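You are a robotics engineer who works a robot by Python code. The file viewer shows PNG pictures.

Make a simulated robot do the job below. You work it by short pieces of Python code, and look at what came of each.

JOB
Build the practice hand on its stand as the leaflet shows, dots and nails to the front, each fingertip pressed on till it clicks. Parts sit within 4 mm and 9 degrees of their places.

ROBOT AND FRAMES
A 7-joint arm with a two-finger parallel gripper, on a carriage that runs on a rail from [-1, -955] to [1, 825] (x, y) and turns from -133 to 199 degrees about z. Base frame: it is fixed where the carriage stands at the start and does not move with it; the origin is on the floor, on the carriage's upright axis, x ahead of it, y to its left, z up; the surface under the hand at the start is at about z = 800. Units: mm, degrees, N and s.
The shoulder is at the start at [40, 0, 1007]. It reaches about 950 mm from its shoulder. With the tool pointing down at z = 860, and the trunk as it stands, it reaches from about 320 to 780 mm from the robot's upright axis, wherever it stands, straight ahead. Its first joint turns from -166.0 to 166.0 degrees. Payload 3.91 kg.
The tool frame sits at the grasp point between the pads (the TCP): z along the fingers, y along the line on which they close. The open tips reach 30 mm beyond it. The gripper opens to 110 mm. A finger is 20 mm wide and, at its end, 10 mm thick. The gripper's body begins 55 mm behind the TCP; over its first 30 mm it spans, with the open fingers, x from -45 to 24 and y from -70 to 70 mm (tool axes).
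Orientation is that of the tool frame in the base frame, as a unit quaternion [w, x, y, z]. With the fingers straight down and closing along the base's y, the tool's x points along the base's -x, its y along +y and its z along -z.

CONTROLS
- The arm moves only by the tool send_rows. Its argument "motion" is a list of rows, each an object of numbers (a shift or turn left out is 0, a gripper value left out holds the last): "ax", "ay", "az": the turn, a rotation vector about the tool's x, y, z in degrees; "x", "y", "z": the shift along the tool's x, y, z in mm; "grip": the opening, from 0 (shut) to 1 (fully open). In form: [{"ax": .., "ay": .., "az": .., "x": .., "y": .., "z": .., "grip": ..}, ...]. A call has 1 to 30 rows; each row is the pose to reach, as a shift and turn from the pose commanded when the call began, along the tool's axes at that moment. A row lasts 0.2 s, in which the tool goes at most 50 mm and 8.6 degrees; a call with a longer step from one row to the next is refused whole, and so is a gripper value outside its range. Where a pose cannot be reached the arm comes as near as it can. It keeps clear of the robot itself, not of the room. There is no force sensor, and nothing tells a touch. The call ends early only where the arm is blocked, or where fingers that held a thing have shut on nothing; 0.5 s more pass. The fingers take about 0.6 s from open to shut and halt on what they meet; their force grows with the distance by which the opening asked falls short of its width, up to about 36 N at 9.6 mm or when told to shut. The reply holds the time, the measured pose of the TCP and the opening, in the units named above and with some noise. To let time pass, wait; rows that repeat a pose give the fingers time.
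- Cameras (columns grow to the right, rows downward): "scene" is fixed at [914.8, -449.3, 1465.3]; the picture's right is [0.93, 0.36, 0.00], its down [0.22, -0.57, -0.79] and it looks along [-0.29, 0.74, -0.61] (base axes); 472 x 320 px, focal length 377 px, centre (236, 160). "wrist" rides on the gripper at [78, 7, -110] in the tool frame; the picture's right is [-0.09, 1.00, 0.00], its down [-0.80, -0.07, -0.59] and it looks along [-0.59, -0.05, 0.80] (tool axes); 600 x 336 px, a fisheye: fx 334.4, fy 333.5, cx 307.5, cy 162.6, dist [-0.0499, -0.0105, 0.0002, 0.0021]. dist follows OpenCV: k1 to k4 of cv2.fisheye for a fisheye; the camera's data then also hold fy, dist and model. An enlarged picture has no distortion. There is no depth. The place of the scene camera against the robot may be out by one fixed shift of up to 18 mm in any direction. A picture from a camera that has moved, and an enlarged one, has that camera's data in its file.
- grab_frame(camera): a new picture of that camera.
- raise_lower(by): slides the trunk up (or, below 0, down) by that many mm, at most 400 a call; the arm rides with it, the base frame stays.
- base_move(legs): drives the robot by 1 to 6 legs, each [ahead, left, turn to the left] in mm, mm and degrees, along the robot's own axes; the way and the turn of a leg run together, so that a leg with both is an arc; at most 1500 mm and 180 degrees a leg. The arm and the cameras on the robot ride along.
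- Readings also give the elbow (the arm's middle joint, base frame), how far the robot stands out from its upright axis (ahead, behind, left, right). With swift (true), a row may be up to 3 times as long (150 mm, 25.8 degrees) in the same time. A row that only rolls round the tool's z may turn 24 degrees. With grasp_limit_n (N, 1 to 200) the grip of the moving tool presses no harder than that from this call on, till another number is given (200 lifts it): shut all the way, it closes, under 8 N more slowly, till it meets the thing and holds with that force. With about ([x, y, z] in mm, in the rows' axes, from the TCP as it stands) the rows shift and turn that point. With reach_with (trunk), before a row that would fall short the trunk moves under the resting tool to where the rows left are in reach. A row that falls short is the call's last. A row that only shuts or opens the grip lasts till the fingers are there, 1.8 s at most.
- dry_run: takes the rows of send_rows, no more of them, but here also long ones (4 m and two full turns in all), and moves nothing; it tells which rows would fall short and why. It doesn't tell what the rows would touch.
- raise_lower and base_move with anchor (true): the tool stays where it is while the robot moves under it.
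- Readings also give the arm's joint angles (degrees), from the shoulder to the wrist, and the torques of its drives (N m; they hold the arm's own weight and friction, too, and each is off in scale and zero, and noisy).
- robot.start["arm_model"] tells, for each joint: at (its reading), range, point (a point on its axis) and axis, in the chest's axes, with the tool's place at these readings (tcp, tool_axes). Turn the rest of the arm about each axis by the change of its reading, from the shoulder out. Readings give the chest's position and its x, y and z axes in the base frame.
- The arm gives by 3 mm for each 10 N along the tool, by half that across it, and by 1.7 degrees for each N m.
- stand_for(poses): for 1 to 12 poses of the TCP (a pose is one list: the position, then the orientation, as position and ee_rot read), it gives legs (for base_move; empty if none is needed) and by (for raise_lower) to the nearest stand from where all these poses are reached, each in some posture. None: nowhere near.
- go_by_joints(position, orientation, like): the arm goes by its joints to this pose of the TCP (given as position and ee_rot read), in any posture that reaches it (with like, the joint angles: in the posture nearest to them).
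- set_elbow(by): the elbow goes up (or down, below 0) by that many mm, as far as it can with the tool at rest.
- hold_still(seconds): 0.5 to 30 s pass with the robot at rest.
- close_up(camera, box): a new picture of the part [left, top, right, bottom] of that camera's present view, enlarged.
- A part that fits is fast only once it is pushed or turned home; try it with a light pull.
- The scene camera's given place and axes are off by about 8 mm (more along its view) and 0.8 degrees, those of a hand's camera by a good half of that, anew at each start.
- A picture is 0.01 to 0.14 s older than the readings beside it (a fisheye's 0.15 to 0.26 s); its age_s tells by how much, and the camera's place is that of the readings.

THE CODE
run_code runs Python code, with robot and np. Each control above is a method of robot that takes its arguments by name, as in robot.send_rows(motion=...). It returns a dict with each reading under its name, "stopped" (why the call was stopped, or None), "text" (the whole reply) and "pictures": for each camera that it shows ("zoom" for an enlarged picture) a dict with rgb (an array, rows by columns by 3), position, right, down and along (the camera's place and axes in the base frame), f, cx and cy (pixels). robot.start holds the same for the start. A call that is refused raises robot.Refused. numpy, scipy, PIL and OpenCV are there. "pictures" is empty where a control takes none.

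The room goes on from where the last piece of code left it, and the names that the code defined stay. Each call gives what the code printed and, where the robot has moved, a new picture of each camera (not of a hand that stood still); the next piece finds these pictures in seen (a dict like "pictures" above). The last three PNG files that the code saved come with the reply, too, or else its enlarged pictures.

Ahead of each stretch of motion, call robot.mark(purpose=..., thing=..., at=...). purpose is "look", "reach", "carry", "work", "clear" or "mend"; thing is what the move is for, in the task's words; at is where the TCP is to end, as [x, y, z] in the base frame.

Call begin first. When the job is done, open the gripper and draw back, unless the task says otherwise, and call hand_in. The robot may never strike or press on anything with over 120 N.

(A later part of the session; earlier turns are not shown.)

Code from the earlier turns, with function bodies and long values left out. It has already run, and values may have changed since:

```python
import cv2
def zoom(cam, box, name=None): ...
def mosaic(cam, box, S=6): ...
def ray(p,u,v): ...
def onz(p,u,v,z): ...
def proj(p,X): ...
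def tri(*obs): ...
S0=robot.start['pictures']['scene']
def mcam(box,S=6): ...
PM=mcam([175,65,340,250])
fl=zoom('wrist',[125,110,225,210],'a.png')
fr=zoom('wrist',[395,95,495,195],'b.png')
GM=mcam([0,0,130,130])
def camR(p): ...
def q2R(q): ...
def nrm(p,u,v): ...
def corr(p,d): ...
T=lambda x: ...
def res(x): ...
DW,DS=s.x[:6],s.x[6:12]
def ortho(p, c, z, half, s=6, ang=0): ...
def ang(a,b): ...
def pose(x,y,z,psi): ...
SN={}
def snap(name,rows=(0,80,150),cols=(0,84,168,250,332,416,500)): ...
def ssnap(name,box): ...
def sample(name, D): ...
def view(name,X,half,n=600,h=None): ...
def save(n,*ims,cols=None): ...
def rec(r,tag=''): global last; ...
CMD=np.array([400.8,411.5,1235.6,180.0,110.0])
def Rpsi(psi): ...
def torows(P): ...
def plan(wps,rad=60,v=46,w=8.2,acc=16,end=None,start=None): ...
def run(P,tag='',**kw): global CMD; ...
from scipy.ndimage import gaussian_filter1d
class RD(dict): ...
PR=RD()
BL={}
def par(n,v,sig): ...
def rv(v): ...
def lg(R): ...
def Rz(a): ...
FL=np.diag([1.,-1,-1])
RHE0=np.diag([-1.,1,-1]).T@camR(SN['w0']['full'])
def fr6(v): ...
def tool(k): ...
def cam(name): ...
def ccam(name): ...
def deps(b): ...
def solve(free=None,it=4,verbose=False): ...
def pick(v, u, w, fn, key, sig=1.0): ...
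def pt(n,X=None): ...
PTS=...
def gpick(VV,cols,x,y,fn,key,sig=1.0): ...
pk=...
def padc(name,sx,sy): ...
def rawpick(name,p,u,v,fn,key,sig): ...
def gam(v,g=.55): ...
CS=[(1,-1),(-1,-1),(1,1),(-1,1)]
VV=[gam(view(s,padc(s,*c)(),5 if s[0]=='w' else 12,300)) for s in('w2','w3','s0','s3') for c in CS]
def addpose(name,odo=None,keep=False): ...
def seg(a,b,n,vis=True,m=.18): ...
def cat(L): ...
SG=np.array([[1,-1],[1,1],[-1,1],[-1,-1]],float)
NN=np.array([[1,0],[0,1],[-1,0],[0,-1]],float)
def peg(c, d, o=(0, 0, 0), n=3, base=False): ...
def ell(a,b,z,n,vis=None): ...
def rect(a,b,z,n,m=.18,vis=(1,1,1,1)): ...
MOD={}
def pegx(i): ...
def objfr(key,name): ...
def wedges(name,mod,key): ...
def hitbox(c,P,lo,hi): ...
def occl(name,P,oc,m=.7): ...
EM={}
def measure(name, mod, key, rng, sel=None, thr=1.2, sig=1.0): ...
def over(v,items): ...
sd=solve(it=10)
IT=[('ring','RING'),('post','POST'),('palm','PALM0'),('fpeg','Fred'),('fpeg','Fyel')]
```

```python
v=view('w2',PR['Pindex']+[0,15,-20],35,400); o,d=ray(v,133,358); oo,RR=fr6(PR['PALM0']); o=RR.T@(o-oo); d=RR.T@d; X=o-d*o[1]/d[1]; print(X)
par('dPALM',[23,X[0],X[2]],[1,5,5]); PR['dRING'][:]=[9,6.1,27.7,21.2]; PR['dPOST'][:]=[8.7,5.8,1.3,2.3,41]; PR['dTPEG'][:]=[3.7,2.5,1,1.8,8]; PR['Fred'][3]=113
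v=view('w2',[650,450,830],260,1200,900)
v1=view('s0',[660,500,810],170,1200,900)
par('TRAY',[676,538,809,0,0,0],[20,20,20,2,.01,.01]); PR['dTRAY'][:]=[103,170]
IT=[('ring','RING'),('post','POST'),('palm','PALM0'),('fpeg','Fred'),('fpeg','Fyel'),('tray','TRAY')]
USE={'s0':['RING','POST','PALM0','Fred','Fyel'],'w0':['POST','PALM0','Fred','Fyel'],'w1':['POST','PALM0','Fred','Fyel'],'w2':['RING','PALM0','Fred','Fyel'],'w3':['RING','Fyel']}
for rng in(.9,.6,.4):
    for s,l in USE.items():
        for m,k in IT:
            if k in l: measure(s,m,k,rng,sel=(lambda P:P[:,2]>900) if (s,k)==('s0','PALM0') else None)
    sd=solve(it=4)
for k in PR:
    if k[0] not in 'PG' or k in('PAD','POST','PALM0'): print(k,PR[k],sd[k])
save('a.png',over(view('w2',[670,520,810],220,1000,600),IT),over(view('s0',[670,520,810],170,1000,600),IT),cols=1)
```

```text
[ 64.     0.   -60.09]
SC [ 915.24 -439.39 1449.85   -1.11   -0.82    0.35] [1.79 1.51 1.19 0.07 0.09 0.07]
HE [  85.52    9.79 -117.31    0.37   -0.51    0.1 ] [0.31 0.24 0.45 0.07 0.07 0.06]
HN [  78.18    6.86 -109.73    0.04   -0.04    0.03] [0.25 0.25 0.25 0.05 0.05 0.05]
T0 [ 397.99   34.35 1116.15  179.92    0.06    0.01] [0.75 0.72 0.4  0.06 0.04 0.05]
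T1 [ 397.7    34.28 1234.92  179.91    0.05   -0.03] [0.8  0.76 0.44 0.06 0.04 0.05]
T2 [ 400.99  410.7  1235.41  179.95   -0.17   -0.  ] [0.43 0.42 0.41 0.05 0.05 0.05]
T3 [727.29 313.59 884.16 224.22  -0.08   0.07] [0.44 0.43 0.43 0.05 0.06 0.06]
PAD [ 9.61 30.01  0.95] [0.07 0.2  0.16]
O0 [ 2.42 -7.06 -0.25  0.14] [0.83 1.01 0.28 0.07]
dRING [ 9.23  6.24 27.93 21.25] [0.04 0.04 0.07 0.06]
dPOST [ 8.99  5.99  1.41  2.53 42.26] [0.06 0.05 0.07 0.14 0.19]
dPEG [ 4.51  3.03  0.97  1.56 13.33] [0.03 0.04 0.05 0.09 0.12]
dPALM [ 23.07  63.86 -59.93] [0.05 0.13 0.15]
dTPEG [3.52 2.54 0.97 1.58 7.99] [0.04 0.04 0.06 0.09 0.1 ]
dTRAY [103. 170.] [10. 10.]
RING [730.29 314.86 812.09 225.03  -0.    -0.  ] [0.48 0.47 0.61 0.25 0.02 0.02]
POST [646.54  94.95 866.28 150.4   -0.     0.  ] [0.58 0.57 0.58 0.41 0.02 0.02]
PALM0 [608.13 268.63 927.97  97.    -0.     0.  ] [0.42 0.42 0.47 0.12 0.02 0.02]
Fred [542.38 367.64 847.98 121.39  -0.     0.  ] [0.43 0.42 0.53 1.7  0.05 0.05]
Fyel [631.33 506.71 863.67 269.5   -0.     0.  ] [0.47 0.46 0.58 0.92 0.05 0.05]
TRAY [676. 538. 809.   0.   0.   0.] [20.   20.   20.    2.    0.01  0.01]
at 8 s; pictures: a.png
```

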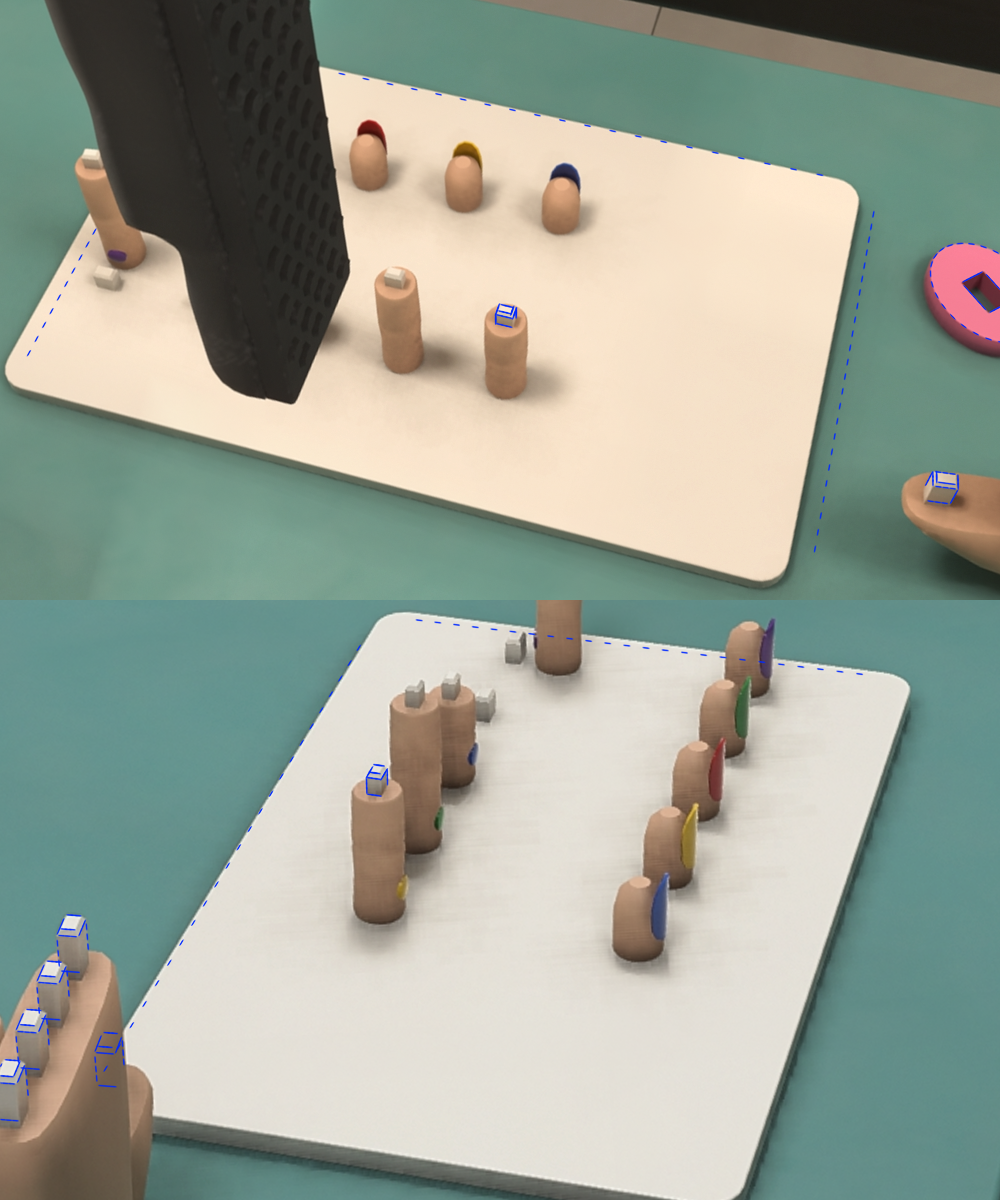

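```python
PR['TRAY'][:3]=[676.5,547,808.5]; PR['dTRAY'][:]=[102.5,170]
for rng in(3,1.5,.7):
    for s in USE: measure(s,'tray','TRAY',rng,sig=1.5,thr=4)
    sd=solve(['TRAY','dTRAY'],it=4)
print(PR['TRAY'],PR['dTRAY'])
par('Fgrn',[631.3,552.7,871.7,270,0,0],[20,20,20,10,.05,.05]);par('Fblu',[631.3,598.7,849.7,270,0,0],[20,20,20,10,.05,.05])
a=view('s0',[670,520,810],170,1000,600); b=view('w2',[670,520,810],220,1000,600)
P=dict(PM); P.update(ccam('s0'))
X=tri((P,692,69),(b,92,153)); print(X)
par('Fpur',list(X[0])+[90,0,0],[20,20,20,20,.05,.05])
par('dSTAND',[67,52,42],3); MOD['stand']=lambda c:rect(*PR['dSTAND'][:2],-PR['dSTAND'][2],12,.2,vis=NN@c[:2]<np.tile(PR['dSTAND'][:2],2))
IT+=[('fpeg','Fgrn'),('fpeg','Fblu'),('fpeg','Fpur'),('stand','POST')]
save('a.png',*[over(view(s,PR[k][:3]-[0,0,4],10,240),IT) for k in('Fgrn','Fblu','Fpur','Fred') for s in USE],cols=5)
v=view('w3',PR['RING'][:3],35,600)
save('b.png',over(view('s0',PR['POST'][:3]-[0,0,42],90,600),IT),over(v,IT))
```

```text
[676.7  545.74 807.51  -0.49  -0.     0.  ] [104.62 169.55]
(array([649.82, 688.56, 879.38]), array([0.04, 0.04]))
at 8 s; pictures: a.png, b.png
```

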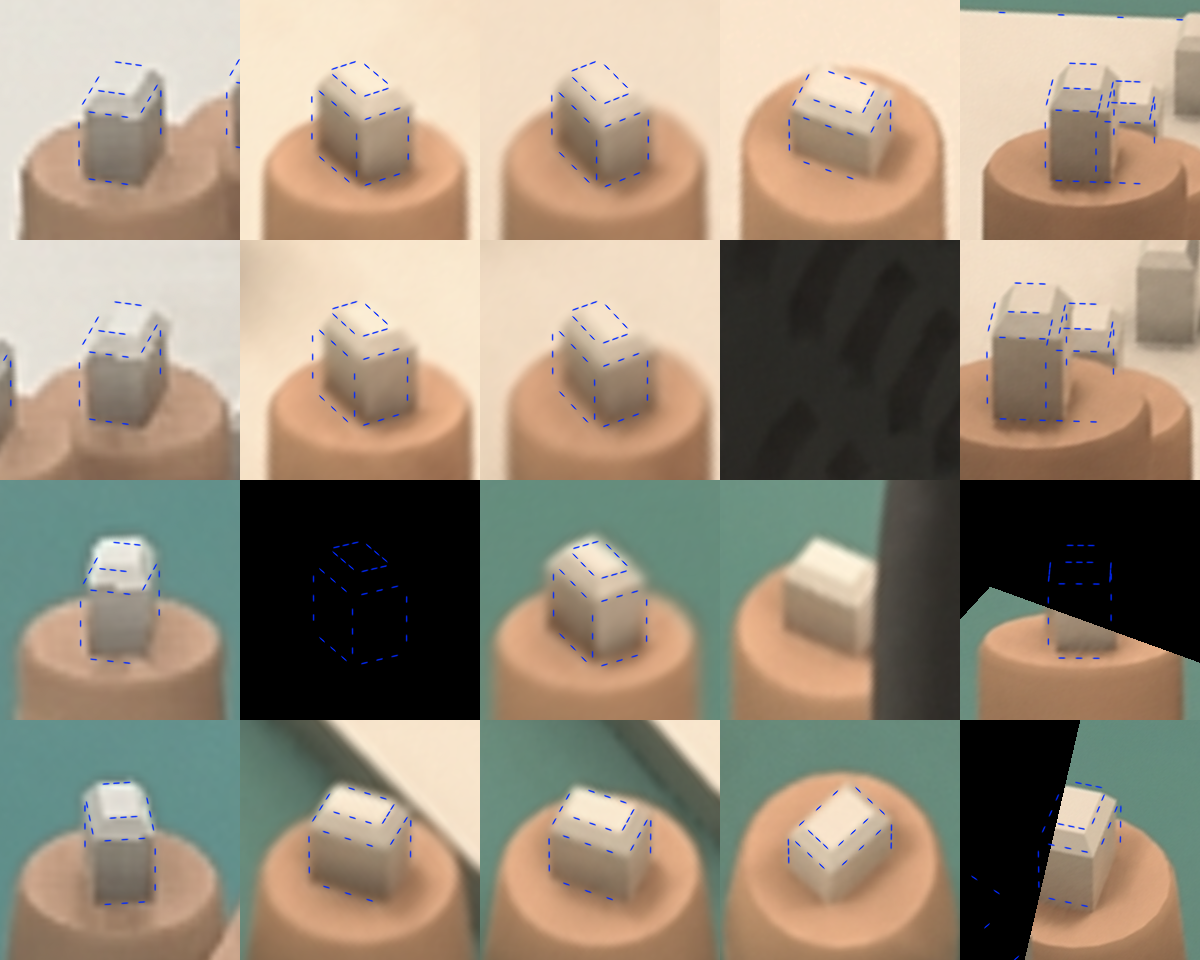

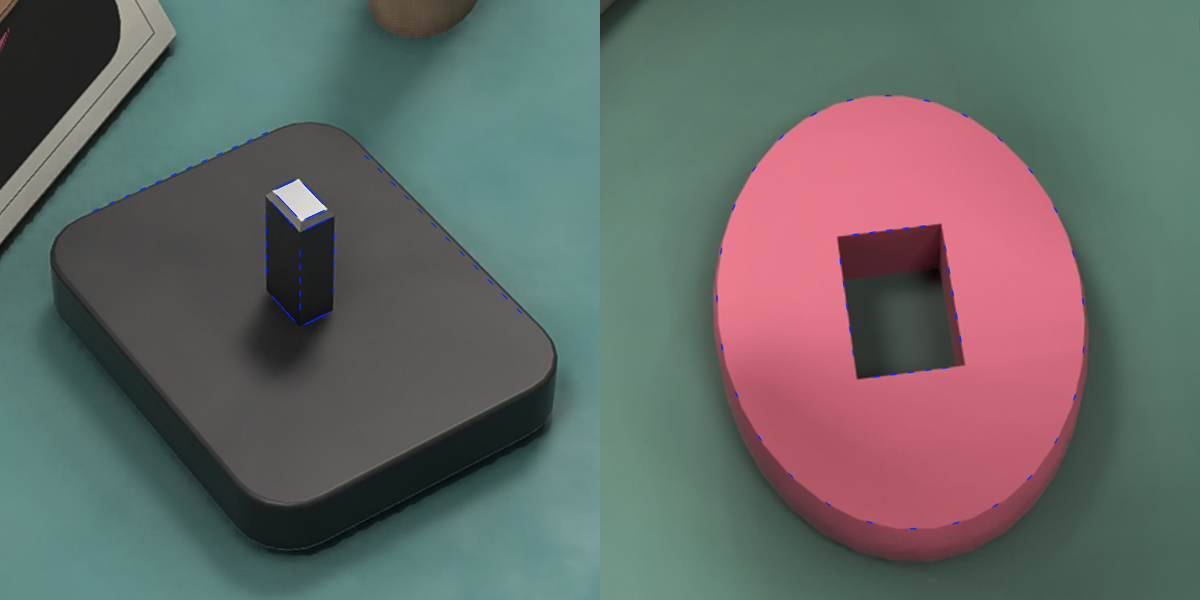

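```python
def local_hit(v,u,w,key,axis,val):
    o,d=ray(v,u,w); oo,RR=objfr(key,v['name']); o=RR.T@(o-oo); d=RR.T@d; return o+d*(val-o[axis])/d[axis]
print('hole bottom',local_hit(v,292,273.5,'RING',0,-9.25))
PR['dSTAND'][:]=[66.8,53.5,42]; PR['Fpur'][2]+=.5; PR['Fpur'][3]=100
for k in [k for k in BL if k[0]=='pt' and isinstance(k[2],str)]: BL.pop(k)
for k in PTS: PR.pop('P'+k)
USE={'s0':['RING','POST','PALM0','Fred','Fyel','Fgrn','Fblu','Fpur','TRAY'],'w0':['POST','PALM0','Fred','Fyel','Fgrn','Fblu','TRAY'],'w1':['POST','PALM0','Fred','Fyel','Fgrn','Fblu','Fpur','TRAY'],'w2':['RING','PALM0','Fred','Fyel','Fgrn','TRAY'],'w3':['RING','Fyel','Fgrn','TRAY']}
for rng in(.7,.5,.35):
    for s,l in USE.items():
        for m,k in IT:
            if k in l: measure(s,m,k,rng*(2 if m in('tray','stand') else 1),sel=(lambda P:P[:,2]>900) if (s,k)==('s0','PALM0') else None,sig=1.5 if m in('tray','stand') else 1)
    sd=solve(it=4)
for k in PR:
    if k[0] not in 'G': print(k,PR[k],sd[k])
print({k[1:]:round(float(np.median(np.abs(b()))),2) for k,(b,_) in BL.items() if k[0]=='e'})
for k,(b,_) in BL.items():
    if k[0]!='e': print(k,b())
def intool(name,X): o,R=tool(name); return R.T@(np.array(X)-o)
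print(intool('w3',PR['RING'][:3]))
```

```text
hole bottom [ -9.25   0.28 -11.81]
SC [ 914.75 -439.87 1449.64   -1.1    -0.78    0.35] [1.61 1.34 1.04 0.05 0.08 0.06]
HE [  85.37    9.66 -117.27    0.4    -0.48    0.13] [0.28 0.22 0.41 0.06 0.06 0.06]
HN [  78.19    6.87 -109.73    0.04   -0.04    0.02] [0.25 0.25 0.25 0.05 0.05 0.05]
T0 [ 397.86   34.26 1115.96  179.91    0.06   -0.01] [0.69 0.66 0.37 0.06 0.04 0.05]
T1 [ 397.68   34.15 1234.78  179.89    0.06   -0.04] [0.72 0.69 0.43 0.06 0.04 0.05]
T2 [ 400.99  410.55 1235.58  179.94   -0.16   -0.02] [0.42 0.41 0.4  0.05 0.05 0.05]
T3 [727.3  313.71 884.16 224.21  -0.1    0.09] [0.43 0.42 0.42 0.05 0.05 0.06]
PAD [ 9.6  30.01  0.92] [0.07 0.2  0.15]
O0 [ 2.52 -7.03 -0.17  0.15] [0.76 0.91 0.28 0.06]
dRING [ 9.23  6.24 27.93 21.26] [0.04 0.04 0.07 0.06]
dPOST [ 8.99  5.99  1.4   2.54 42.27] [0.06 0.05 0.07 0.14 0.18]
dPEG [ 4.52  3.03  0.96  1.57 13.32] [0.03 0.04 0.05 0.09 0.12]
dPALM [ 23.06  63.91 -59.93] [0.05 0.12 0.15]
dTPEG [3.52 2.53 0.98 1.54 8.05] [0.04 0.03 0.05 0.06 0.07]
dTRAY [104.72 169.68] [0.26 0.29]
RING [730.3  315.   811.94 225.04  -0.    -0.  ] [0.47 0.45 0.59 0.25 0.02 0.02]
POST [646.41  95.03 866.01 150.38  -0.     0.  ] [0.56 0.54 0.55 0.19 0.02 0.02]
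PALM0 [608.09 268.68 927.87  96.98  -0.     0.  ] [0.41 0.4  0.46 0.11 0.02 0.02]
Fred [542.37 367.79 847.9  121.36   0.     0.  ] [0.41 0.4  0.51 1.69 0.05 0.05]
Fyel [631.4  506.85 863.66 269.44   0.    -0.  ] [0.46 0.45 0.54 0.88 0.05 0.05]
TRAY [676.75 546.02 807.41  -0.52  -0.     0.  ] [0.55 0.54 0.73 0.09 0.01 0.01]
Fgrn [631.83 552.79 871.63 268.98  -0.    -0.  ] [0.49 0.48 0.55 0.96 0.05 0.05]
Fblu [632.15 598.58 849.68 269.34  -0.     0.  ] [0.55 0.59 0.61 1.71 0.05 0.05]
Fpur [649.86 689.34 879.56  99.41  -0.    -0.  ] [0.64 0.72 0.65 2.46 0.05 0.05]
dSTAND [67.41 54.26 42.64] [0.7  0.55 0.91]
{('s0', 'ring', 'RING'): 0.14, ('s0', 'post', 'POST'): 0.1, ('s0', 'palm', 'PALM0'): 0.15, ('s0', 'fpeg', 'Fred'): 0.09, ('s0', 'fpeg', 'Fyel'): 0.1, ('s0', 'tray', 'TRAY'): 0.13, ('s0', 'fpeg', 'Fgrn'): 0.12, ('s0', 'fpeg', 'Fblu'): 0.07, ('s0', 'fpeg', 'Fpur'): 0.14, ('s0', 'stand', 'POST'): 0.05, ('w0', 'post', 'POST'): 0.21, ('w0', 'palm', 'PALM0'): 0.13, ('w0', 'fpeg', 'Fred'): 0.09, ('w0', 'fpeg', 'Fyel'): 0.13, ('w0', 'tray', 'TRAY'): 0.1, ('w0', 'fpeg', 'Fgrn'): 0.11, ('w0', 'fpeg', 'Fblu'): 0.07, ('w0', 'stand', 'POST'): 0.13, ('w1', 'post', 'POST'): 0.13, ('w1', 'palm', 'PALM0'): 0.15, ('w1', 'fpeg', 'Fred'): 0.17, ('w1', 'fpeg', 'Fyel'): 0.12, ('w1', 'tray', 'TRAY'): 0.08, ('w1', 'fpeg', 'Fgrn'): 0.13, ('w1', 'fpeg', 'Fblu'): 0.12, ('w1', 'fpeg', 'Fpur'): 0.14, ('w1', 'stand', 'POST'): 0.06, ('w2', 'ring', 'RING'): 0.14, ('w2', 'palm', 'PALM0'): 0.16, ('w2', 'fpeg', 'Fred'): 0.1, ('w2', 'fpeg', 'Fyel'): 0.12, ('w2', 'tray', 'TRAY'): 0.1, ('w2', 'fpeg', 'Fgrn'): 0.17, ('w3', 'ring', 'RING'): 0.16, ('w3', 'fpeg', 'Fyel'): 0.14, ('w3', 'tray', 'TRAY'): 0.07, ('w3', 'fpeg', 'Fgrn'): 0.18}
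('read', 'w0') [-0.19 -0.53  0.82 -0.8   0.12 -0.71 -1.33 -0.78  0.45  0.47  0.56  0.17]
('read', 'w1') [ 0.01  0.79 -0.32 -0.7   0.44 -0.95  1.34  0.55  0.28 -0.32  1.18 -0.44]
('read', 'w2') [-0.01 -2.59 -1.2   0.6   0.27 -2.23 -0.62 -1.69  0.52 -0.45 -2.16  0.83]
('read', 'w3') [ 1.16  0.85 -1.06  0.66 -0.41  0.66 -0.52  3.59  0.84 -0.04  0.75 -0.73]
('pt', 'w0', ('pad', 1, -1)) [-0.34  0.38]
('pt', 'w0', ('pad', -1, -1)) [0.67 0.45]
('pt', 'w0', ('pad', 1, 1)) [-0.23 -0.91]
('pt', 'w0', ('pad', -1, 1)) [ 0.2  -0.02]
('pt', 's0', ('pad', 1, 1)) [-1.15 -0.72]
('pt', 's0', ('pad', -1, 1)) [-0.66 -0.69]
('pt', 's0', ('pad', -1, -1)) [0.22 1.12]
('pt', 'w2', ('pad', 1, -1)) [-1.21 -0.9 ]
('pt', 'w2', ('pad', -1, -1)) [-0.79 -0.07]
('pt', 'w2', ('pad', 1, 1)) [0.43 1.26]
('pt', 'w2', ('pad', -1, 1)) [-1.05  0.32]
('pt', 'w3', ('pad', 1, -1)) [-0.09 -1.04]
('pt', 'w3', ('pad', -1, -1)) [0.21 0.02]
('pt', 'w3', ('pad', 1, 1)) [-0.41  0.19]
('pt', 's3', ('pad', 1, 1)) [-1.47  0.67]
('pt', 's3', ('pad', -1, 1)) [-0.88 -0.11]
[ -3.23   1.15 -72.22]
at 8 s; pictures: none, as the robot has not moved
```

```python
def addpose(name,odo=None,keep=False):
    rd=SN[name]['rd']; Rr=q2R(rd['ee_rot'])@FL; psi=np.degrees(np.arctan2(Rr[1,0],Rr[0,0]))%360
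    if not keep: par('T'+name[1:],list(rd['position'])+[psi,0,0],[100,100,100,10,10,10]); par('G'+name[1:],[rd['grip_width'],0],[.3,.1])
    f=SN[name].get('full'); Rf=camR(f) if f is not None else None; c=np.array(rd['chest position'])
    def b():
        o,R=tool(name)
        if odo: d=PR[odo]; o=Rz(d[3])@(o-c)+c+d[:3]; R=Rz(d[3])@R
        r=[(o-rd['position'])/1.0,lg(Rr.T@R)/.11]
        if f is not None:
            v=PR['HN']; r+=[(o+R@FL@v[:3]-f['position'])/1.3, lg(Rf.T@R@FL@RHE0@rv(v[3:]))/.11]
        return np.concatenate(r)
    BL[('read',name)]=(b,False)
addpose('w0','O0',True); addpose('w1','O0',True); addpose('w2',None,True); addpose('w3',None,True)
solve(it=3); print(PR['T3'],PR['RING'],intool('w3',PR['RING'][:3]))
OFF=PR['T3'][:4]-CMD[:4]      # true minus commanded
def C(x,y,z,psi,g): return np.append(np.array([x,y,z,psi])-OFF,g)
def grip(g,tag='grip',**kw):
    p=CMD.copy(); p[4]=g; return run([p],tag,**kw)
NS=3; ODO=None
def look(wrist=True,box=None):
    global NS
    NS+=1; k=str(NS); X=CMD[:3]+OFF[:3]
    if box is None:
        c=dict(S0); c.update(ccam('s0')); u,v=proj(c,X-[0,0,55]); box=[u-39,v-48,u+39,v+48]
    ssnap('s'+k,box)
    if wrist: snap('w'+k)
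    addpose(('w' if wrist else 's')+k,ODO); PR['T'+k][:4]=CMD[:4]+OFF; SN['s'+k]['cmd']=CMD.copy()
    return 'w'+k,'s'+k,'T'+k
r=PR['RING']
robot.mark(purpose='reach',thing='pink cuff ring',at=[r[0],r[1],832])
run(plan([C(r[0],r[1],862,r[3],58),C(r[0],r[1],r[2]+20,r[3],56)],rad=15,acc=10,end=6),'down')
grip(0)
w,s,T=look()
par('hRING',[0,0,-20,0,0,0],[5,5,5,5,3,3])
save('a.png',over(view(w,PR['RING'][:3],40,600),[('ring','hRING')]),over(view(s,PR['RING'][:3],40,600),[('ring','hRING')]))
```

```text
[727.32 314.46 884.31 224.21  -0.14   0.09] [730.31 315.75 812.08 225.18  -0.    -0.  ] [ -3.24   1.12 -72.22]
down n=6 t 9.2 pos [731.9, 313.1, 833.8] psi 225.28 tilt [-0.15  0.06] grip 55.4 stop None
   q [7.5, 72.4, 3.8, 51.3, -4.4, 56.6, -48.9] tau [-0.28, -19.23, 0.82, -10.65, -0.03, -0.01, 0.06] elbow [410.4, 335.6, 1202.3]
   cmd [730.99 312.29 832.77 224.98  56.  ] read-cmd [0.91 0.81 1.03]
grip n=1 t 10.2 pos [731.9, 313.1, 833.8] psi 225.28 tilt [-0.15  0.06] grip 42.6 stop None
   q [7.5, 72.4, 3.8, 51.3, -4.4, 56.6, -49.0] tau [-0.12, -18.98, 0.65, -10.77, -0.07, 0.06, 0.03] elbow [413.0, 334.9, 1203.2]
   cmd [730.99 312.29 832.77 224.98   0.  ] read-cmd [0.91 0.81 1.03]
at 10 s; pictures: scene, wrist, a.png
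```

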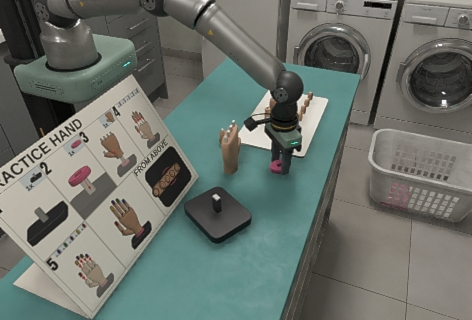

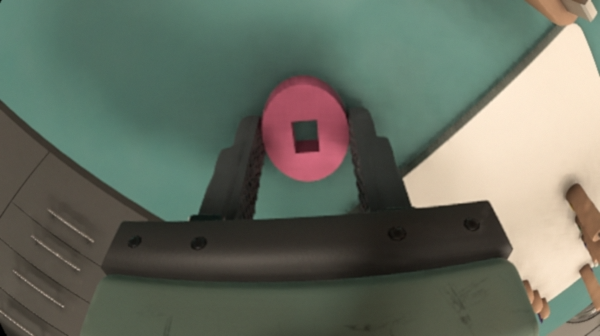

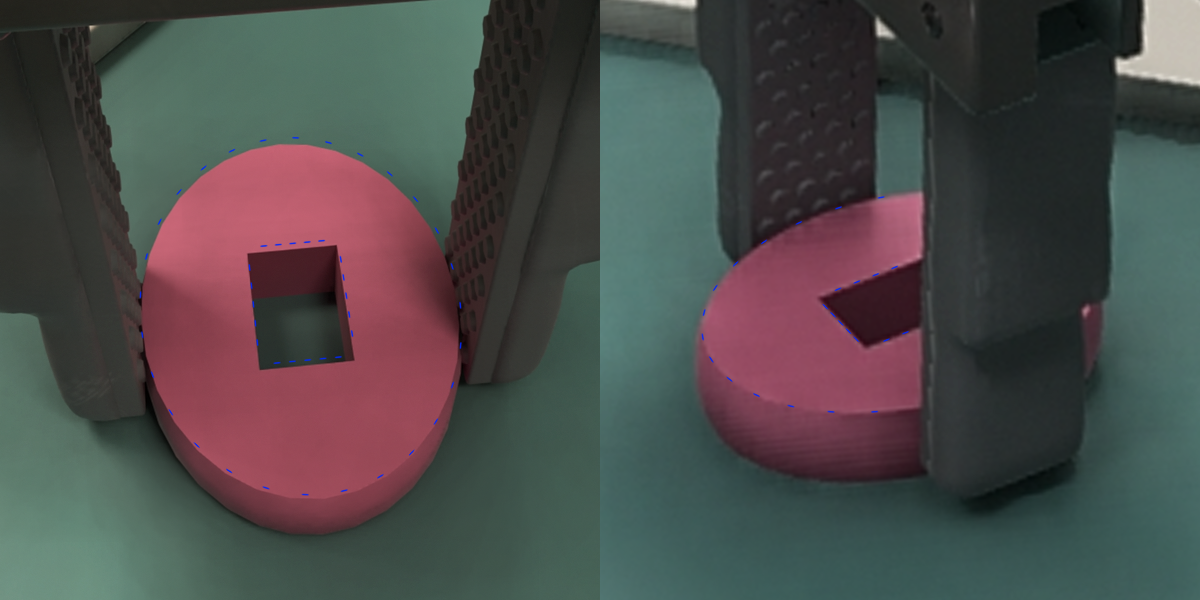

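```python
par('hID',[0,0,0,0,0,0],1e-4); par('dPADE',[9.6,30,.9],[.5,.5,.5])
def mkpads(k):
    def f(c):
        hw,zt,dy=PR['dPADE']; g=PR['G'+k]; L=[]
        for sy in(-1,1):
            y=-g[1]+sy*(g[0]/2+dy); vis=(c[1]-y)*sy<-.2*np.linalg.norm(c)
            L+=[seg([-hw,y,-zt],[hw,y,-zt],6,vis,.12)]+[seg([sx*hw,y,-zt],[sx*hw,y,5],8,vis and c[0]*sx<0,.06) for sx in(-1,1)]
        return cat(L)
    MOD['pads'+k]=f; return 'pads'+k
def occl(name,P,oc,m=.5):
    o,R=tool(name); R=R@FL; c=R.T@(oc-o); Q=(P-o)@R; g=PR['G'+name[1:]][0]/2+1.0
    u=c-Q; Q=Q+u/np.linalg.norm(u,axis=1)[:,None]*1.5
    h=np.zeros(len(P),bool)
    for lo,hi in[([-10-m,g,-60],[10+m,g+10,30+m]),([-10-m,-g-10,-60],[10+m,-g,30+m]),([-11,g+3,-60],[11,g+15,10]),([-11,-g-15,-60],[11,-g-3,10]),([-25,-66,-120],[25,66,-54]),([-47,-22,-120],[0,22,-54]),([-42,-42,-300],[42,42,-115])]:
        h|=hitbox(c,Q,lo,hi)
    if name[0]=='s': h|=hitbox(c,Q,[65,-12,-150],[120,30,-100])
    return h
def fit(L,free,rngs=(1.2,.7,.35),show=True):
    for rng in rngs:
        for it in L:
            s,m,k=it[:3]; big=m in('tray','stand')
            measure(s,m,k,rng*(2 if big else 1),sel=it[3] if len(it)>3 else None,sig=1.5 if big else 1)
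        sd=solve(free,it=4)
    if show:
        for it in L:
            b=BL.get(('e',)+tuple(it[:3]))
            if b: r=np.abs(b[0]()); print('  ',it[:3],len(r),'med %.2f out %d'%(np.median(r),(r>1).sum()))
        for k in free or []: print(k,PR[k],'+-',sd[k])
    return sd
def level(name,key,z=None):
    def b():
        o,R=objfr(key,name); r=list(np.degrees(R[:2,2])/.1)
        if z is not None: r.append((o[2]-z())/.1)
        return np.array(r)
    BL[('lvl',name,key)]=(b,False)
level(w,'hRING',lambda:PR['RING'][2])
fit([(w,'ring','hRING'),(s,'ring','hRING'),(w,'tray','TRAY')],[T,'hRING'])
fit([(w,'ring','hRING'),(s,'ring','hRING'),(w,'tray','TRAY'),('s3',mkpads('3'),'hID'),('s0',mkpads('0'),'hID')],None,(.6,.35))
print(PR[T],PR['hRING'],PR['HE'],PR['POST'],PR['dPADE'],'old OFF',PR['T3'][:4]-[728,311,885,224]); OFF=PR[T][:4]-CMD[:4]; print(OFF)
```

```text
('w4', 'ring', 'hRING') 48 med 0.24 out 1
   ('s4', 'ring', 'hRING') 26 med 0.21 out 0
   ('w4', 'tray', 'TRAY') 10 med 0.21 out 0
T4 [730.46 315.16 834.02 225.22   0.04   0.13] +- [0.15 0.22 0.16 0.06 0.04 0.06]
hRING [ -0.3   -0.06 -21.9    0.06   0.12   0.07] +- [0.08 0.02 0.13 0.22 0.1  0.1 ]
   ('w4', 'ring', 'hRING') 48 med 0.18 out 0
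   ('s4', 'ring', 'hRING') 26 med 0.15 out 0
   ('w4', 'tray', 'TRAY') 10 med 0.18 out 0
   ('s3', 'pads3', 'hID') 14 med 0.12 out 0
   ('s0', 'pads0', 'hID') 14 med 0.15 out 0
[731.03 314.17 833.74 225.22   0.04   0.14] [ -0.21  -0.07 -21.72   0.04   0.13   0.07] [  85.54    9.39 -117.41    0.39   -0.37    0.06] [647.27  94.34 865.91 150.49  -0.    -0.  ] [ 9.67 30.15  1.03] old OFF [-0.09  2.44 -0.91  0.22]
[0.04 1.88 0.97 0.25]
at 10 s; pictures: none, as the robot has not moved
```

```python
p=PR['POST']
robot.mark(purpose='carry',thing='pink cuff ring',at=[p[0],p[1],858])
P_=plan([C(725,305,950,218,0),C(p[0],p[1],950,p[3],0),C(p[0],p[1],912,p[3],0)],rad=[80,35],end=10)
run(P_,'ring over post')
w,s,T=look()
IT2=[('ring','hRING'),('post','POST'),('stand','POST'),(mkpads(T[1:]),'hID')]
save('a.png',over(view(w,PR['POST'][:3]-[0,0,20],100,700),IT2),over(view(s,PR['POST'][:3]+[0,0,10],45,500,700),IT2))
```

```text
ring over post n=15 t 13.7 pos [647.9, 93.3, 911.3] psi 150.34 tilt [ 0.05 -0.25] grip 42.1 stop None
   q [20.3, 61.1, -10.4, 62.4, 10.6, 57.2, -1.4] tau [0.1, -18.69, -1.58, -10.58, -0.01, -0.01, -0.01] elbow [368.4, 254.9, 1276.2]
   cmd [647.23  92.46 911.03 150.24   0.  ] read-cmd [0.67 0.84 0.27]
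at 14 s; pictures: scene, wrist, a.png
```

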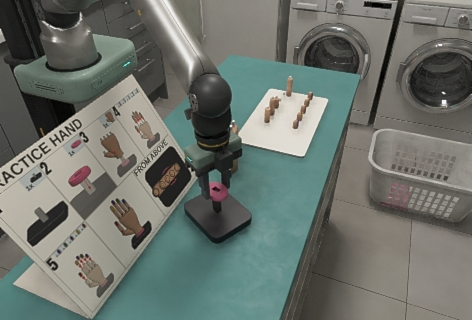

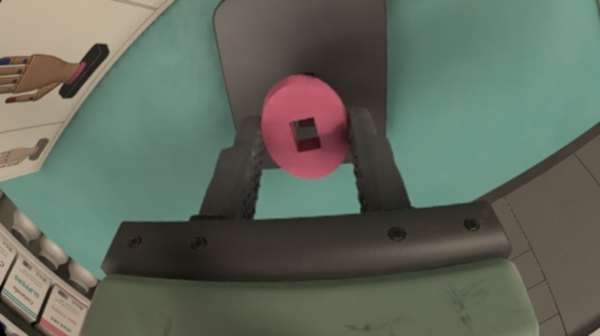

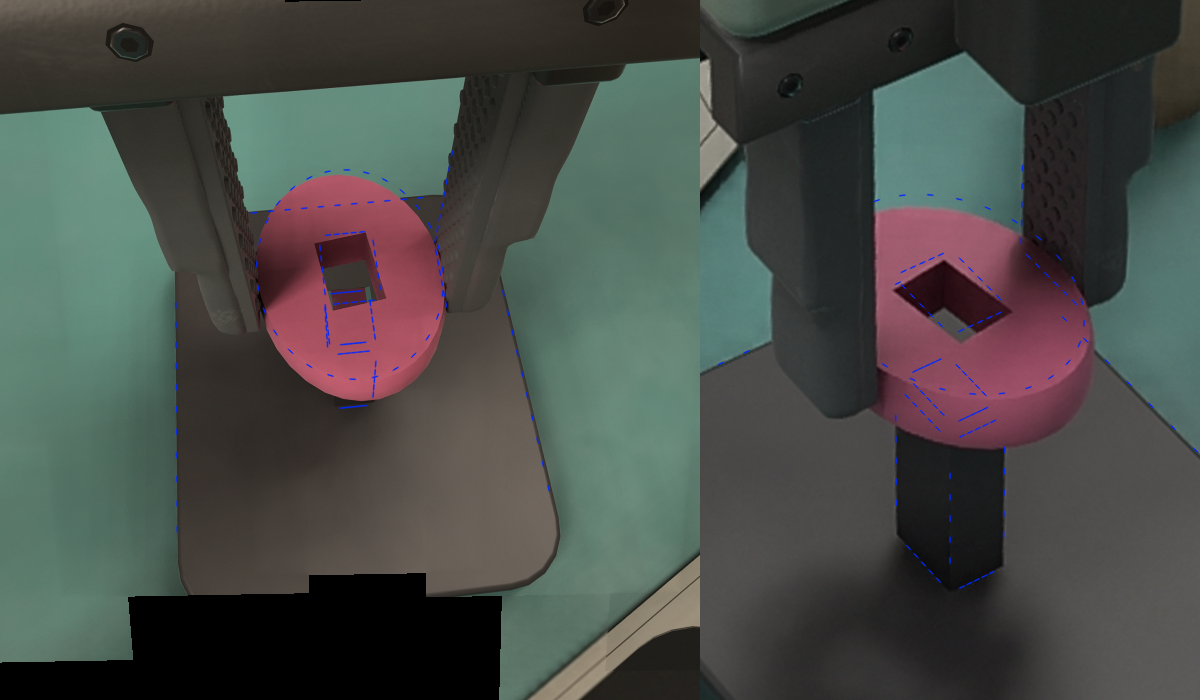

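```python
va=view(w,PR['POST'][:3]-[0,0,20],100,700); vb=view(s,PR['POST'][:3]+[0,0,10],45,500,700)
par('hRING5',PR['hRING'],[5,5,5,20,20,20])
def op(name,key,x):
    def f(): o,R=objfr(key,name); return o+R@np.array(x,float)
    return f
for (u,v),c in zip([(315,244),(366,233),(385,298),(333,310)],[(-1,-1),(-1,1),(1,1),(1,-1)]): pick(va,u,v,op(w,'hRING5',[9.25*c[0],6.25*c[1],0]),('tmp',c),3)
for (u,v),c in zip([(194,290),(244,260),(312,312),(261,343)],[(1,-1),(1,1),(-1,1),(-1,-1)]): pick(vb,u,v,op(s,'hRING5',[9.25*c[0],6.25*c[1],0]),('tmp',c),1)
solve([T,'hRING5'],it=20); print(PR['hRING5'],PR[T])
def cleartmp():
    for k in [k for k in BL if k[0]=='pt' and k[2][0]=='tmp']: BL.pop(k)
cleartmp()
fit([(w,'ring','hRING5'),(s,'ring','hRING5'),(w,'stand','POST'),(s,'pads5','hID')],[T,'hRING5'],(.8,.5,.3))
IT2=[('ring','hRING5'),('pads5','hID')]
save('a.png',over(gam(view(w,PR[T][:3]-[0,0,25],35,600),.8),IT2),over(gam(view(s,PR[T][:3]-[0,0,25],35,600),.8),IT2))
save('b.png',gam(view('w4',PR['T4'][:3]-[0,0,25],35,600),.8),gam(view('s0',PR['RING'][:3]-[0,0,5],35,600),.8))
```

```text
[  2.82  -0.38 -18.2    7.07   3.39  -3.34] [647.27  92.92 911.59 150.32  -0.22  -0.08]
   ('w5', 'ring', 'hRING5') 39 med 0.46 out 14
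   ('s5', 'ring', 'hRING5') 9 med 0.70 out 4
   ('w5', 'stand', 'POST') 25 med 0.29 out 1
   ('s5', 'pads5', 'hID') 8 med 1.11 out 4
T5 [646.57  94.92 912.18 150.32  -0.17   0.01] +- [0.18 0.16 0.15 0.06 0.07 0.06]
hRING5 [  1.57  -0.4  -20.31   7.33   1.16  -1.8 ] +- [0.13 0.04 0.22 0.38 0.46 0.23]
at 14 s; pictures: a.png, b.png
```

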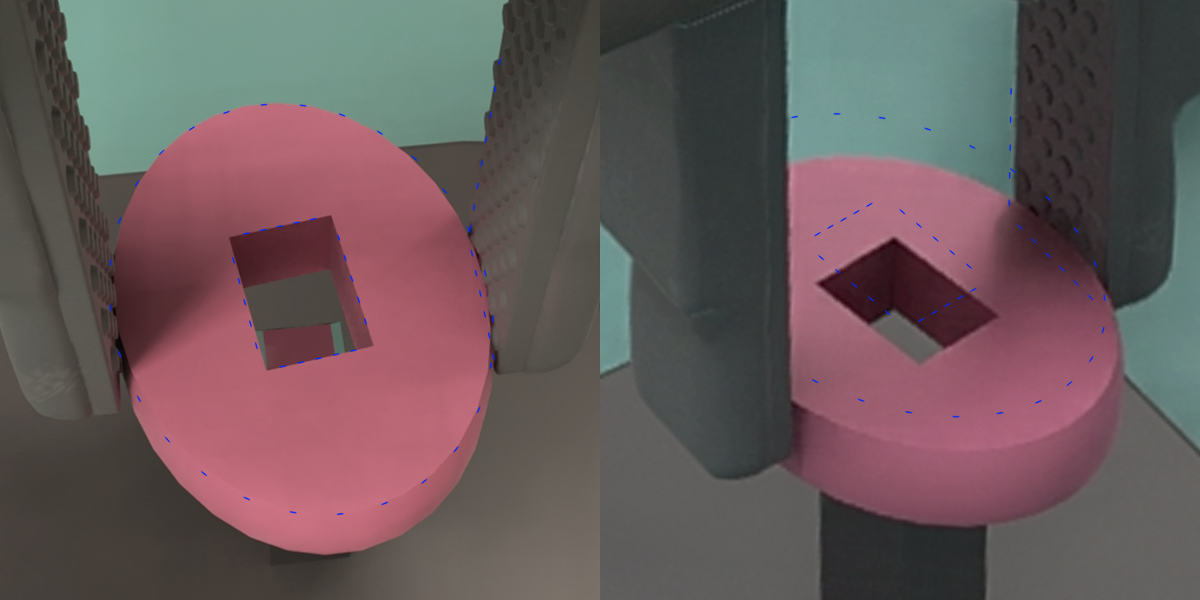

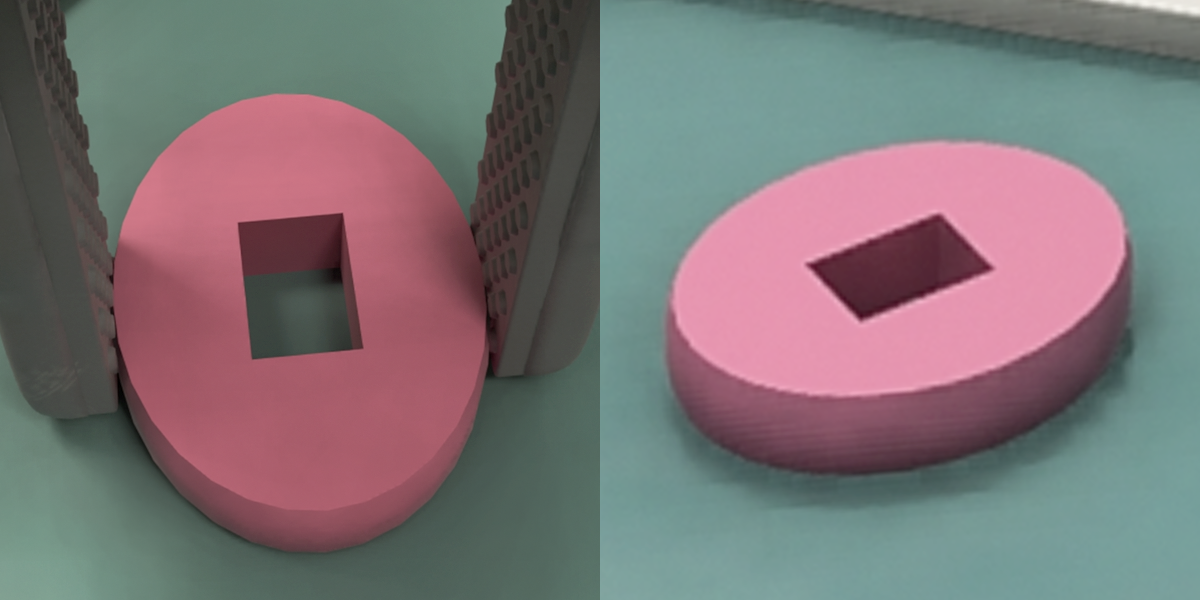

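```python
for k in [k for k in BL if k[0]=='e' and k[1] in(w,s)]: BL.pop(k)
PR[T][:4]=CMD[:4]+OFF; PR['hRING5']=PR['hRING'].copy()
for (u,v),c in zip([(315,244),(366,233),(385,298),(333,310)],[(-1,-1),(-1,1),(1,1),(1,-1)]): pick(va,u,v,op(w,'hRING5',[9.25*c[0],6.25*c[1],0]),('tmp',c),3)
for (u,v),c in zip([(194,290),(244,260),(312,312),(261,343)],[(1,1),(1,-1),(-1,-1),(-1,1)]): pick(vb,u,v,op(s,'hRING5',[9.25*c[0],6.25*c[1],0]),('tmp',c),1)
solve([T,'hRING5'],it=20); print(PR['hRING5'],PR[T]); cleartmp()
fit([(w,'ring','hRING5'),(s,'ring','hRING5'),(w,'stand','POST'),(s,'pads5','hID',lambda P:P[:,2]>893)],[T,'hRING5'],(.8,.5,.3))
IT2=[('ring','hRING5'),('pads5','hID'),('post','POST')]
save('a.png',over(gam(view(w,PR[T][:3]-[0,0,25],35,600),.8),IT2),over(gam(view(s,PR[T][:3]-[0,0,25],35,600),.8),IT2))
```

```text
[  0.23  -0.12 -22.47   7.58   1.04  -0.83] [648.28  93.36 911.51 150.33  -0.21  -0.09]
   ('w5', 'ring', 'hRING5') 45 med 0.21 out 0
   ('s5', 'ring', 'hRING5') 39 med 0.17 out 0
   ('w5', 'stand', 'POST') 25 med 0.18 out 0
   ('s5', 'pads5', 'hID') 2 med 0.31 out 0
T5 [647.34  94.86 910.74 150.3   -0.2   -0.08] +- [0.14 0.14 0.13 0.06 0.07 0.06]
hRING5 [ -0.12  -0.07 -23.09   8.    -0.    -0.11] +- [0.09 0.03 0.15 0.26 0.31 0.17]
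at 14 s; pictures: a.png
```

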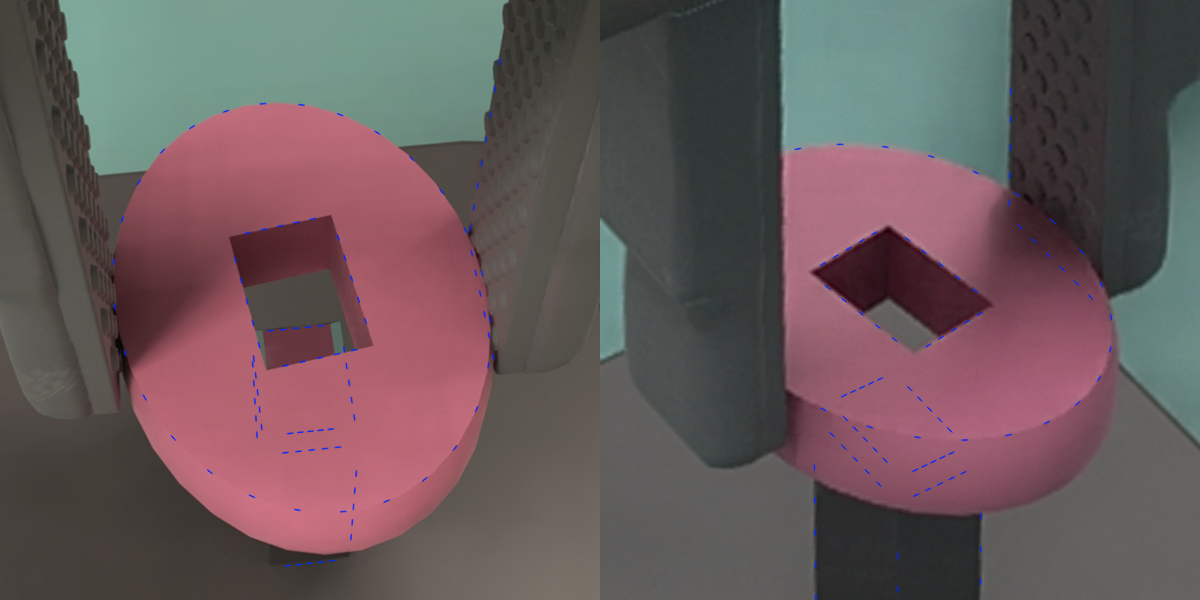

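```python
def aim(name,hkey,hp,X,yaw,g=0):
    # command that brings point hp of the held part to X with the part's heading = yaw
    o,R=objfr(hkey,name); ot,Rt=tool(name); cur=np.degrees(np.arctan2(R[1,0],R[0,0])); dp=(yaw-cur+180)%360-180
    d=np.array(X)-Rz(dp)@(o+R@np.array(hp,float)-ot)-ot
    c=SN['s'+name[1:]]['cmd']; return np.array([*(c[:3]+d),c[3]+dp,g])
p=PR['POST']; OFF=PR[T][:4]-CMD[:4]; print(OFF)
a=aim(w,'hRING5',[0,0,-12],p[:3],p[3]); print(a)
Z=lambda dz:np.array([0,0,dz,0,0.])
run(plan([a+Z(3),a+Z(-6)],rad=2,v=5,w=4,acc=4),'enter')
w,s,T=look()
par('hRING6',PR['hRING5'],[2,2,2,5,5,5])
fit([(w,'ring','hRING6'),(s,'ring','hRING6'),(w,'stand','POST')],[T,'hRING6'])
print('OFF',PR[T][:4]-CMD[:4], 'ring',objfr('hRING6',w)[0])
IT2=[('ring','hRING6'),('post','POST')]
save('a.png',over(gam(view(w,PR[T][:3]-[0,0,25],35,500),.8),IT2),over(gam(view(s,PR[T][:3]-[0,0,25],35,500),.8),IT2))
```

```text
[ 0.11  2.4  -0.29  0.06]
[647.01  92.06 901.29 142.43   0.  ]
enter n=5 t 14.9 pos [647.4, 92.5, 895.2] psi 142.80 tilt [ 0.07 -0.15] grip 42.1 stop None
   q [19.7, 62.7, -11.8, 61.9, 12.4, 56.4, 5.3] tau [-0.38, -18.59, -1.56, -10.18, -0.01, -0.01, -0.02] elbow [373.8, 258.3, 1266.3]
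   cmd [647.01  92.06 895.29 142.43   0.  ] read-cmd [ 0.39  0.44 -0.09]
   ('w6', 'ring', 'hRING6') 45 med 0.19 out 0
   ('s6', 'ring', 'hRING6') 40 med 0.25 out 0
   ('w6', 'stand', 'POST') 28 med 0.28 out 1
T6 [647.43  93.72 896.75 142.71  -0.05  -0.13] +- [0.14 0.13 0.13 0.06 0.07 0.06]
hRING6 [ -0.38  -0.04 -23.56   8.06   0.1    0.27] +- [0.08 0.02 0.14 0.27 0.31 0.17]
OFF [0.42 1.66 1.46 0.28] ring [647.82  93.51 873.2 ]
at 15 s; pictures: scene, wrist, a.png
```

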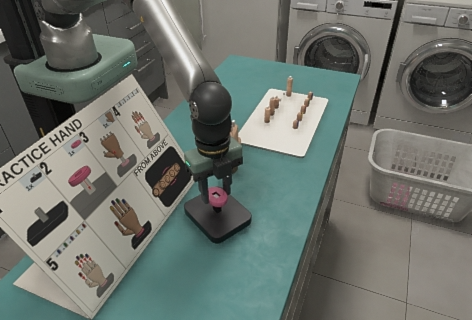

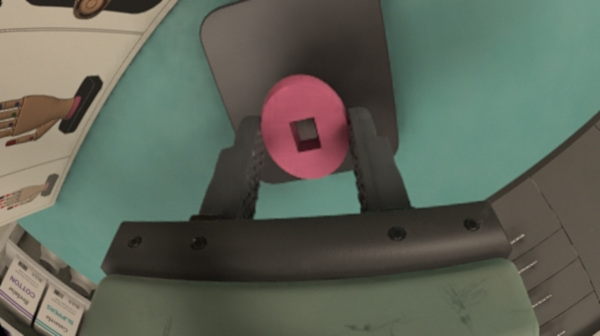

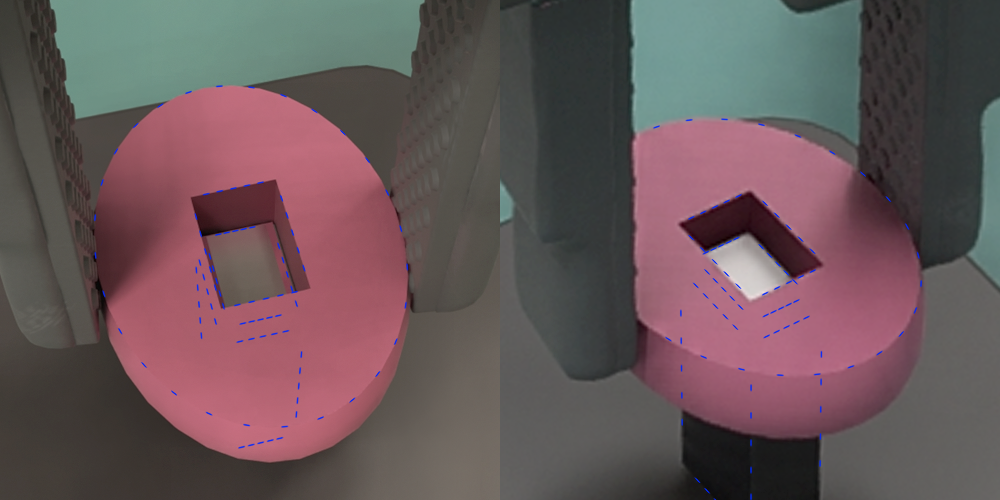

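```python
par('POST6',PR['POST'],[3,3,.05,2,.02,.02]); par('POST5',PR['POST'],[3,3,.05,2,.02,.02])
fit([('s5','post','POST5',lambda P:P[:,2]<845),('s5','stand','POST5')],['POST5'])
fit([(w,'ring','hRING6'),(s,'ring','hRING6'),(w,'stand','POST6'),(s,'post','POST6',lambda P:P[:,2]<840),(s,'stand','POST6')],[T,'hRING6','POST6']) if BL.pop(('e',w,'stand','POST')) else 0
print(PR['POST'],'OFF',PR[T][:4]-CMD[:4], 'ring',objfr('hRING6',w)[0])
save('a.png',*[over(gam(view(k,PR['POST'][:3]-[0,0,38],16,400),.5),[('post','POST')]) for k in('s0','s5','s6')])
```

```text
('s5', 'post', 'POST5') 19 med 0.08 out 0
   ('s5', 'stand', 'POST5') 17 med 0.03 out 0
POST5 [647.27  94.31 865.91 150.42  -0.    -0.  ] +- [0.15 0.18 0.05 0.49 0.02 0.02]
   ('w6', 'ring', 'hRING6') 45 med 0.16 out 0
   ('s6', 'ring', 'hRING6') 40 med 0.17 out 0
   ('w6', 'stand', 'POST6') 28 med 0.22 out 1
   ('s6', 'post', 'POST6') 16 med 0.27 out 0
   ('s6', 'stand', 'POST6') 16 med 0.25 out 0
T6 [647.47  93.49 896.81 142.74  -0.08  -0.1 ] +- [0.15 0.18 0.14 0.08 0.07 0.07]
hRING6 [ -0.33  -0.05 -23.46   8.04   0.07   0.2 ] +- [0.09 0.02 0.15 0.26 0.31 0.18]
POST6 [647.28  94.04 865.91 150.58   0.    -0.  ] +- [0.14 0.16 0.05 0.13 0.02 0.02]
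[647.27  94.34 865.91 150.49  -0.    -0.  ] OFF [0.46 1.42 1.52 0.31] ring [647.81  93.3  873.35]
at 15 s; pictures: a.png
```

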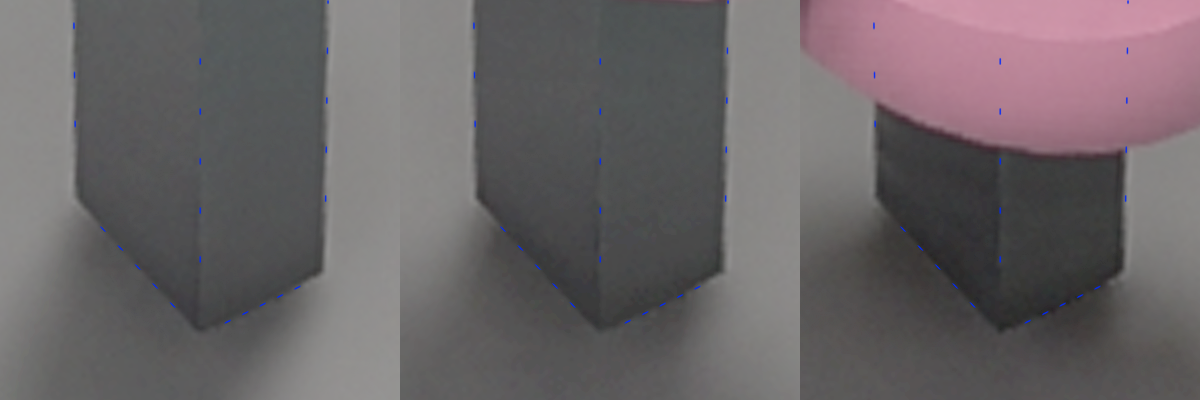

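```python
a=CMD+[-.4,.6,0,0,0]
run(plan([a+Z(-5),a+Z(-38.5)],rad=3,v=12,acc=5),'seat ring')
w,s,T=look(wrist=False,box=[180,175,255,235])
par('RING1',list(PR['POST'][:2])+[835.7,150.5,0,0],[3,3,3,3,3,3])
save('a.png',over(view(s,PR['POST'][:3]-[0,0,25],45,600),[('ring','RING1'),('post','POST')]))
```

```text
seat ring n=6 t 16.3 pos [647.6, 91.9, 859.3] psi 142.70 tilt [ 0.29 -0.22] grip 42.1 stop None
   q [20.0, 66.0, -11.3, 61.4, 12.7, 53.5, 5.2] tau [0.76, -16.07, -1.83, -7.85, -0.23, 0.34, -0.02] elbow [378.5, 253.5, 1247.2]
   cmd [646.61  92.66 856.79 142.43   0.  ] read-cmd [ 0.99 -0.76  2.51]
at 16 s; pictures: scene, wrist, a.png
```

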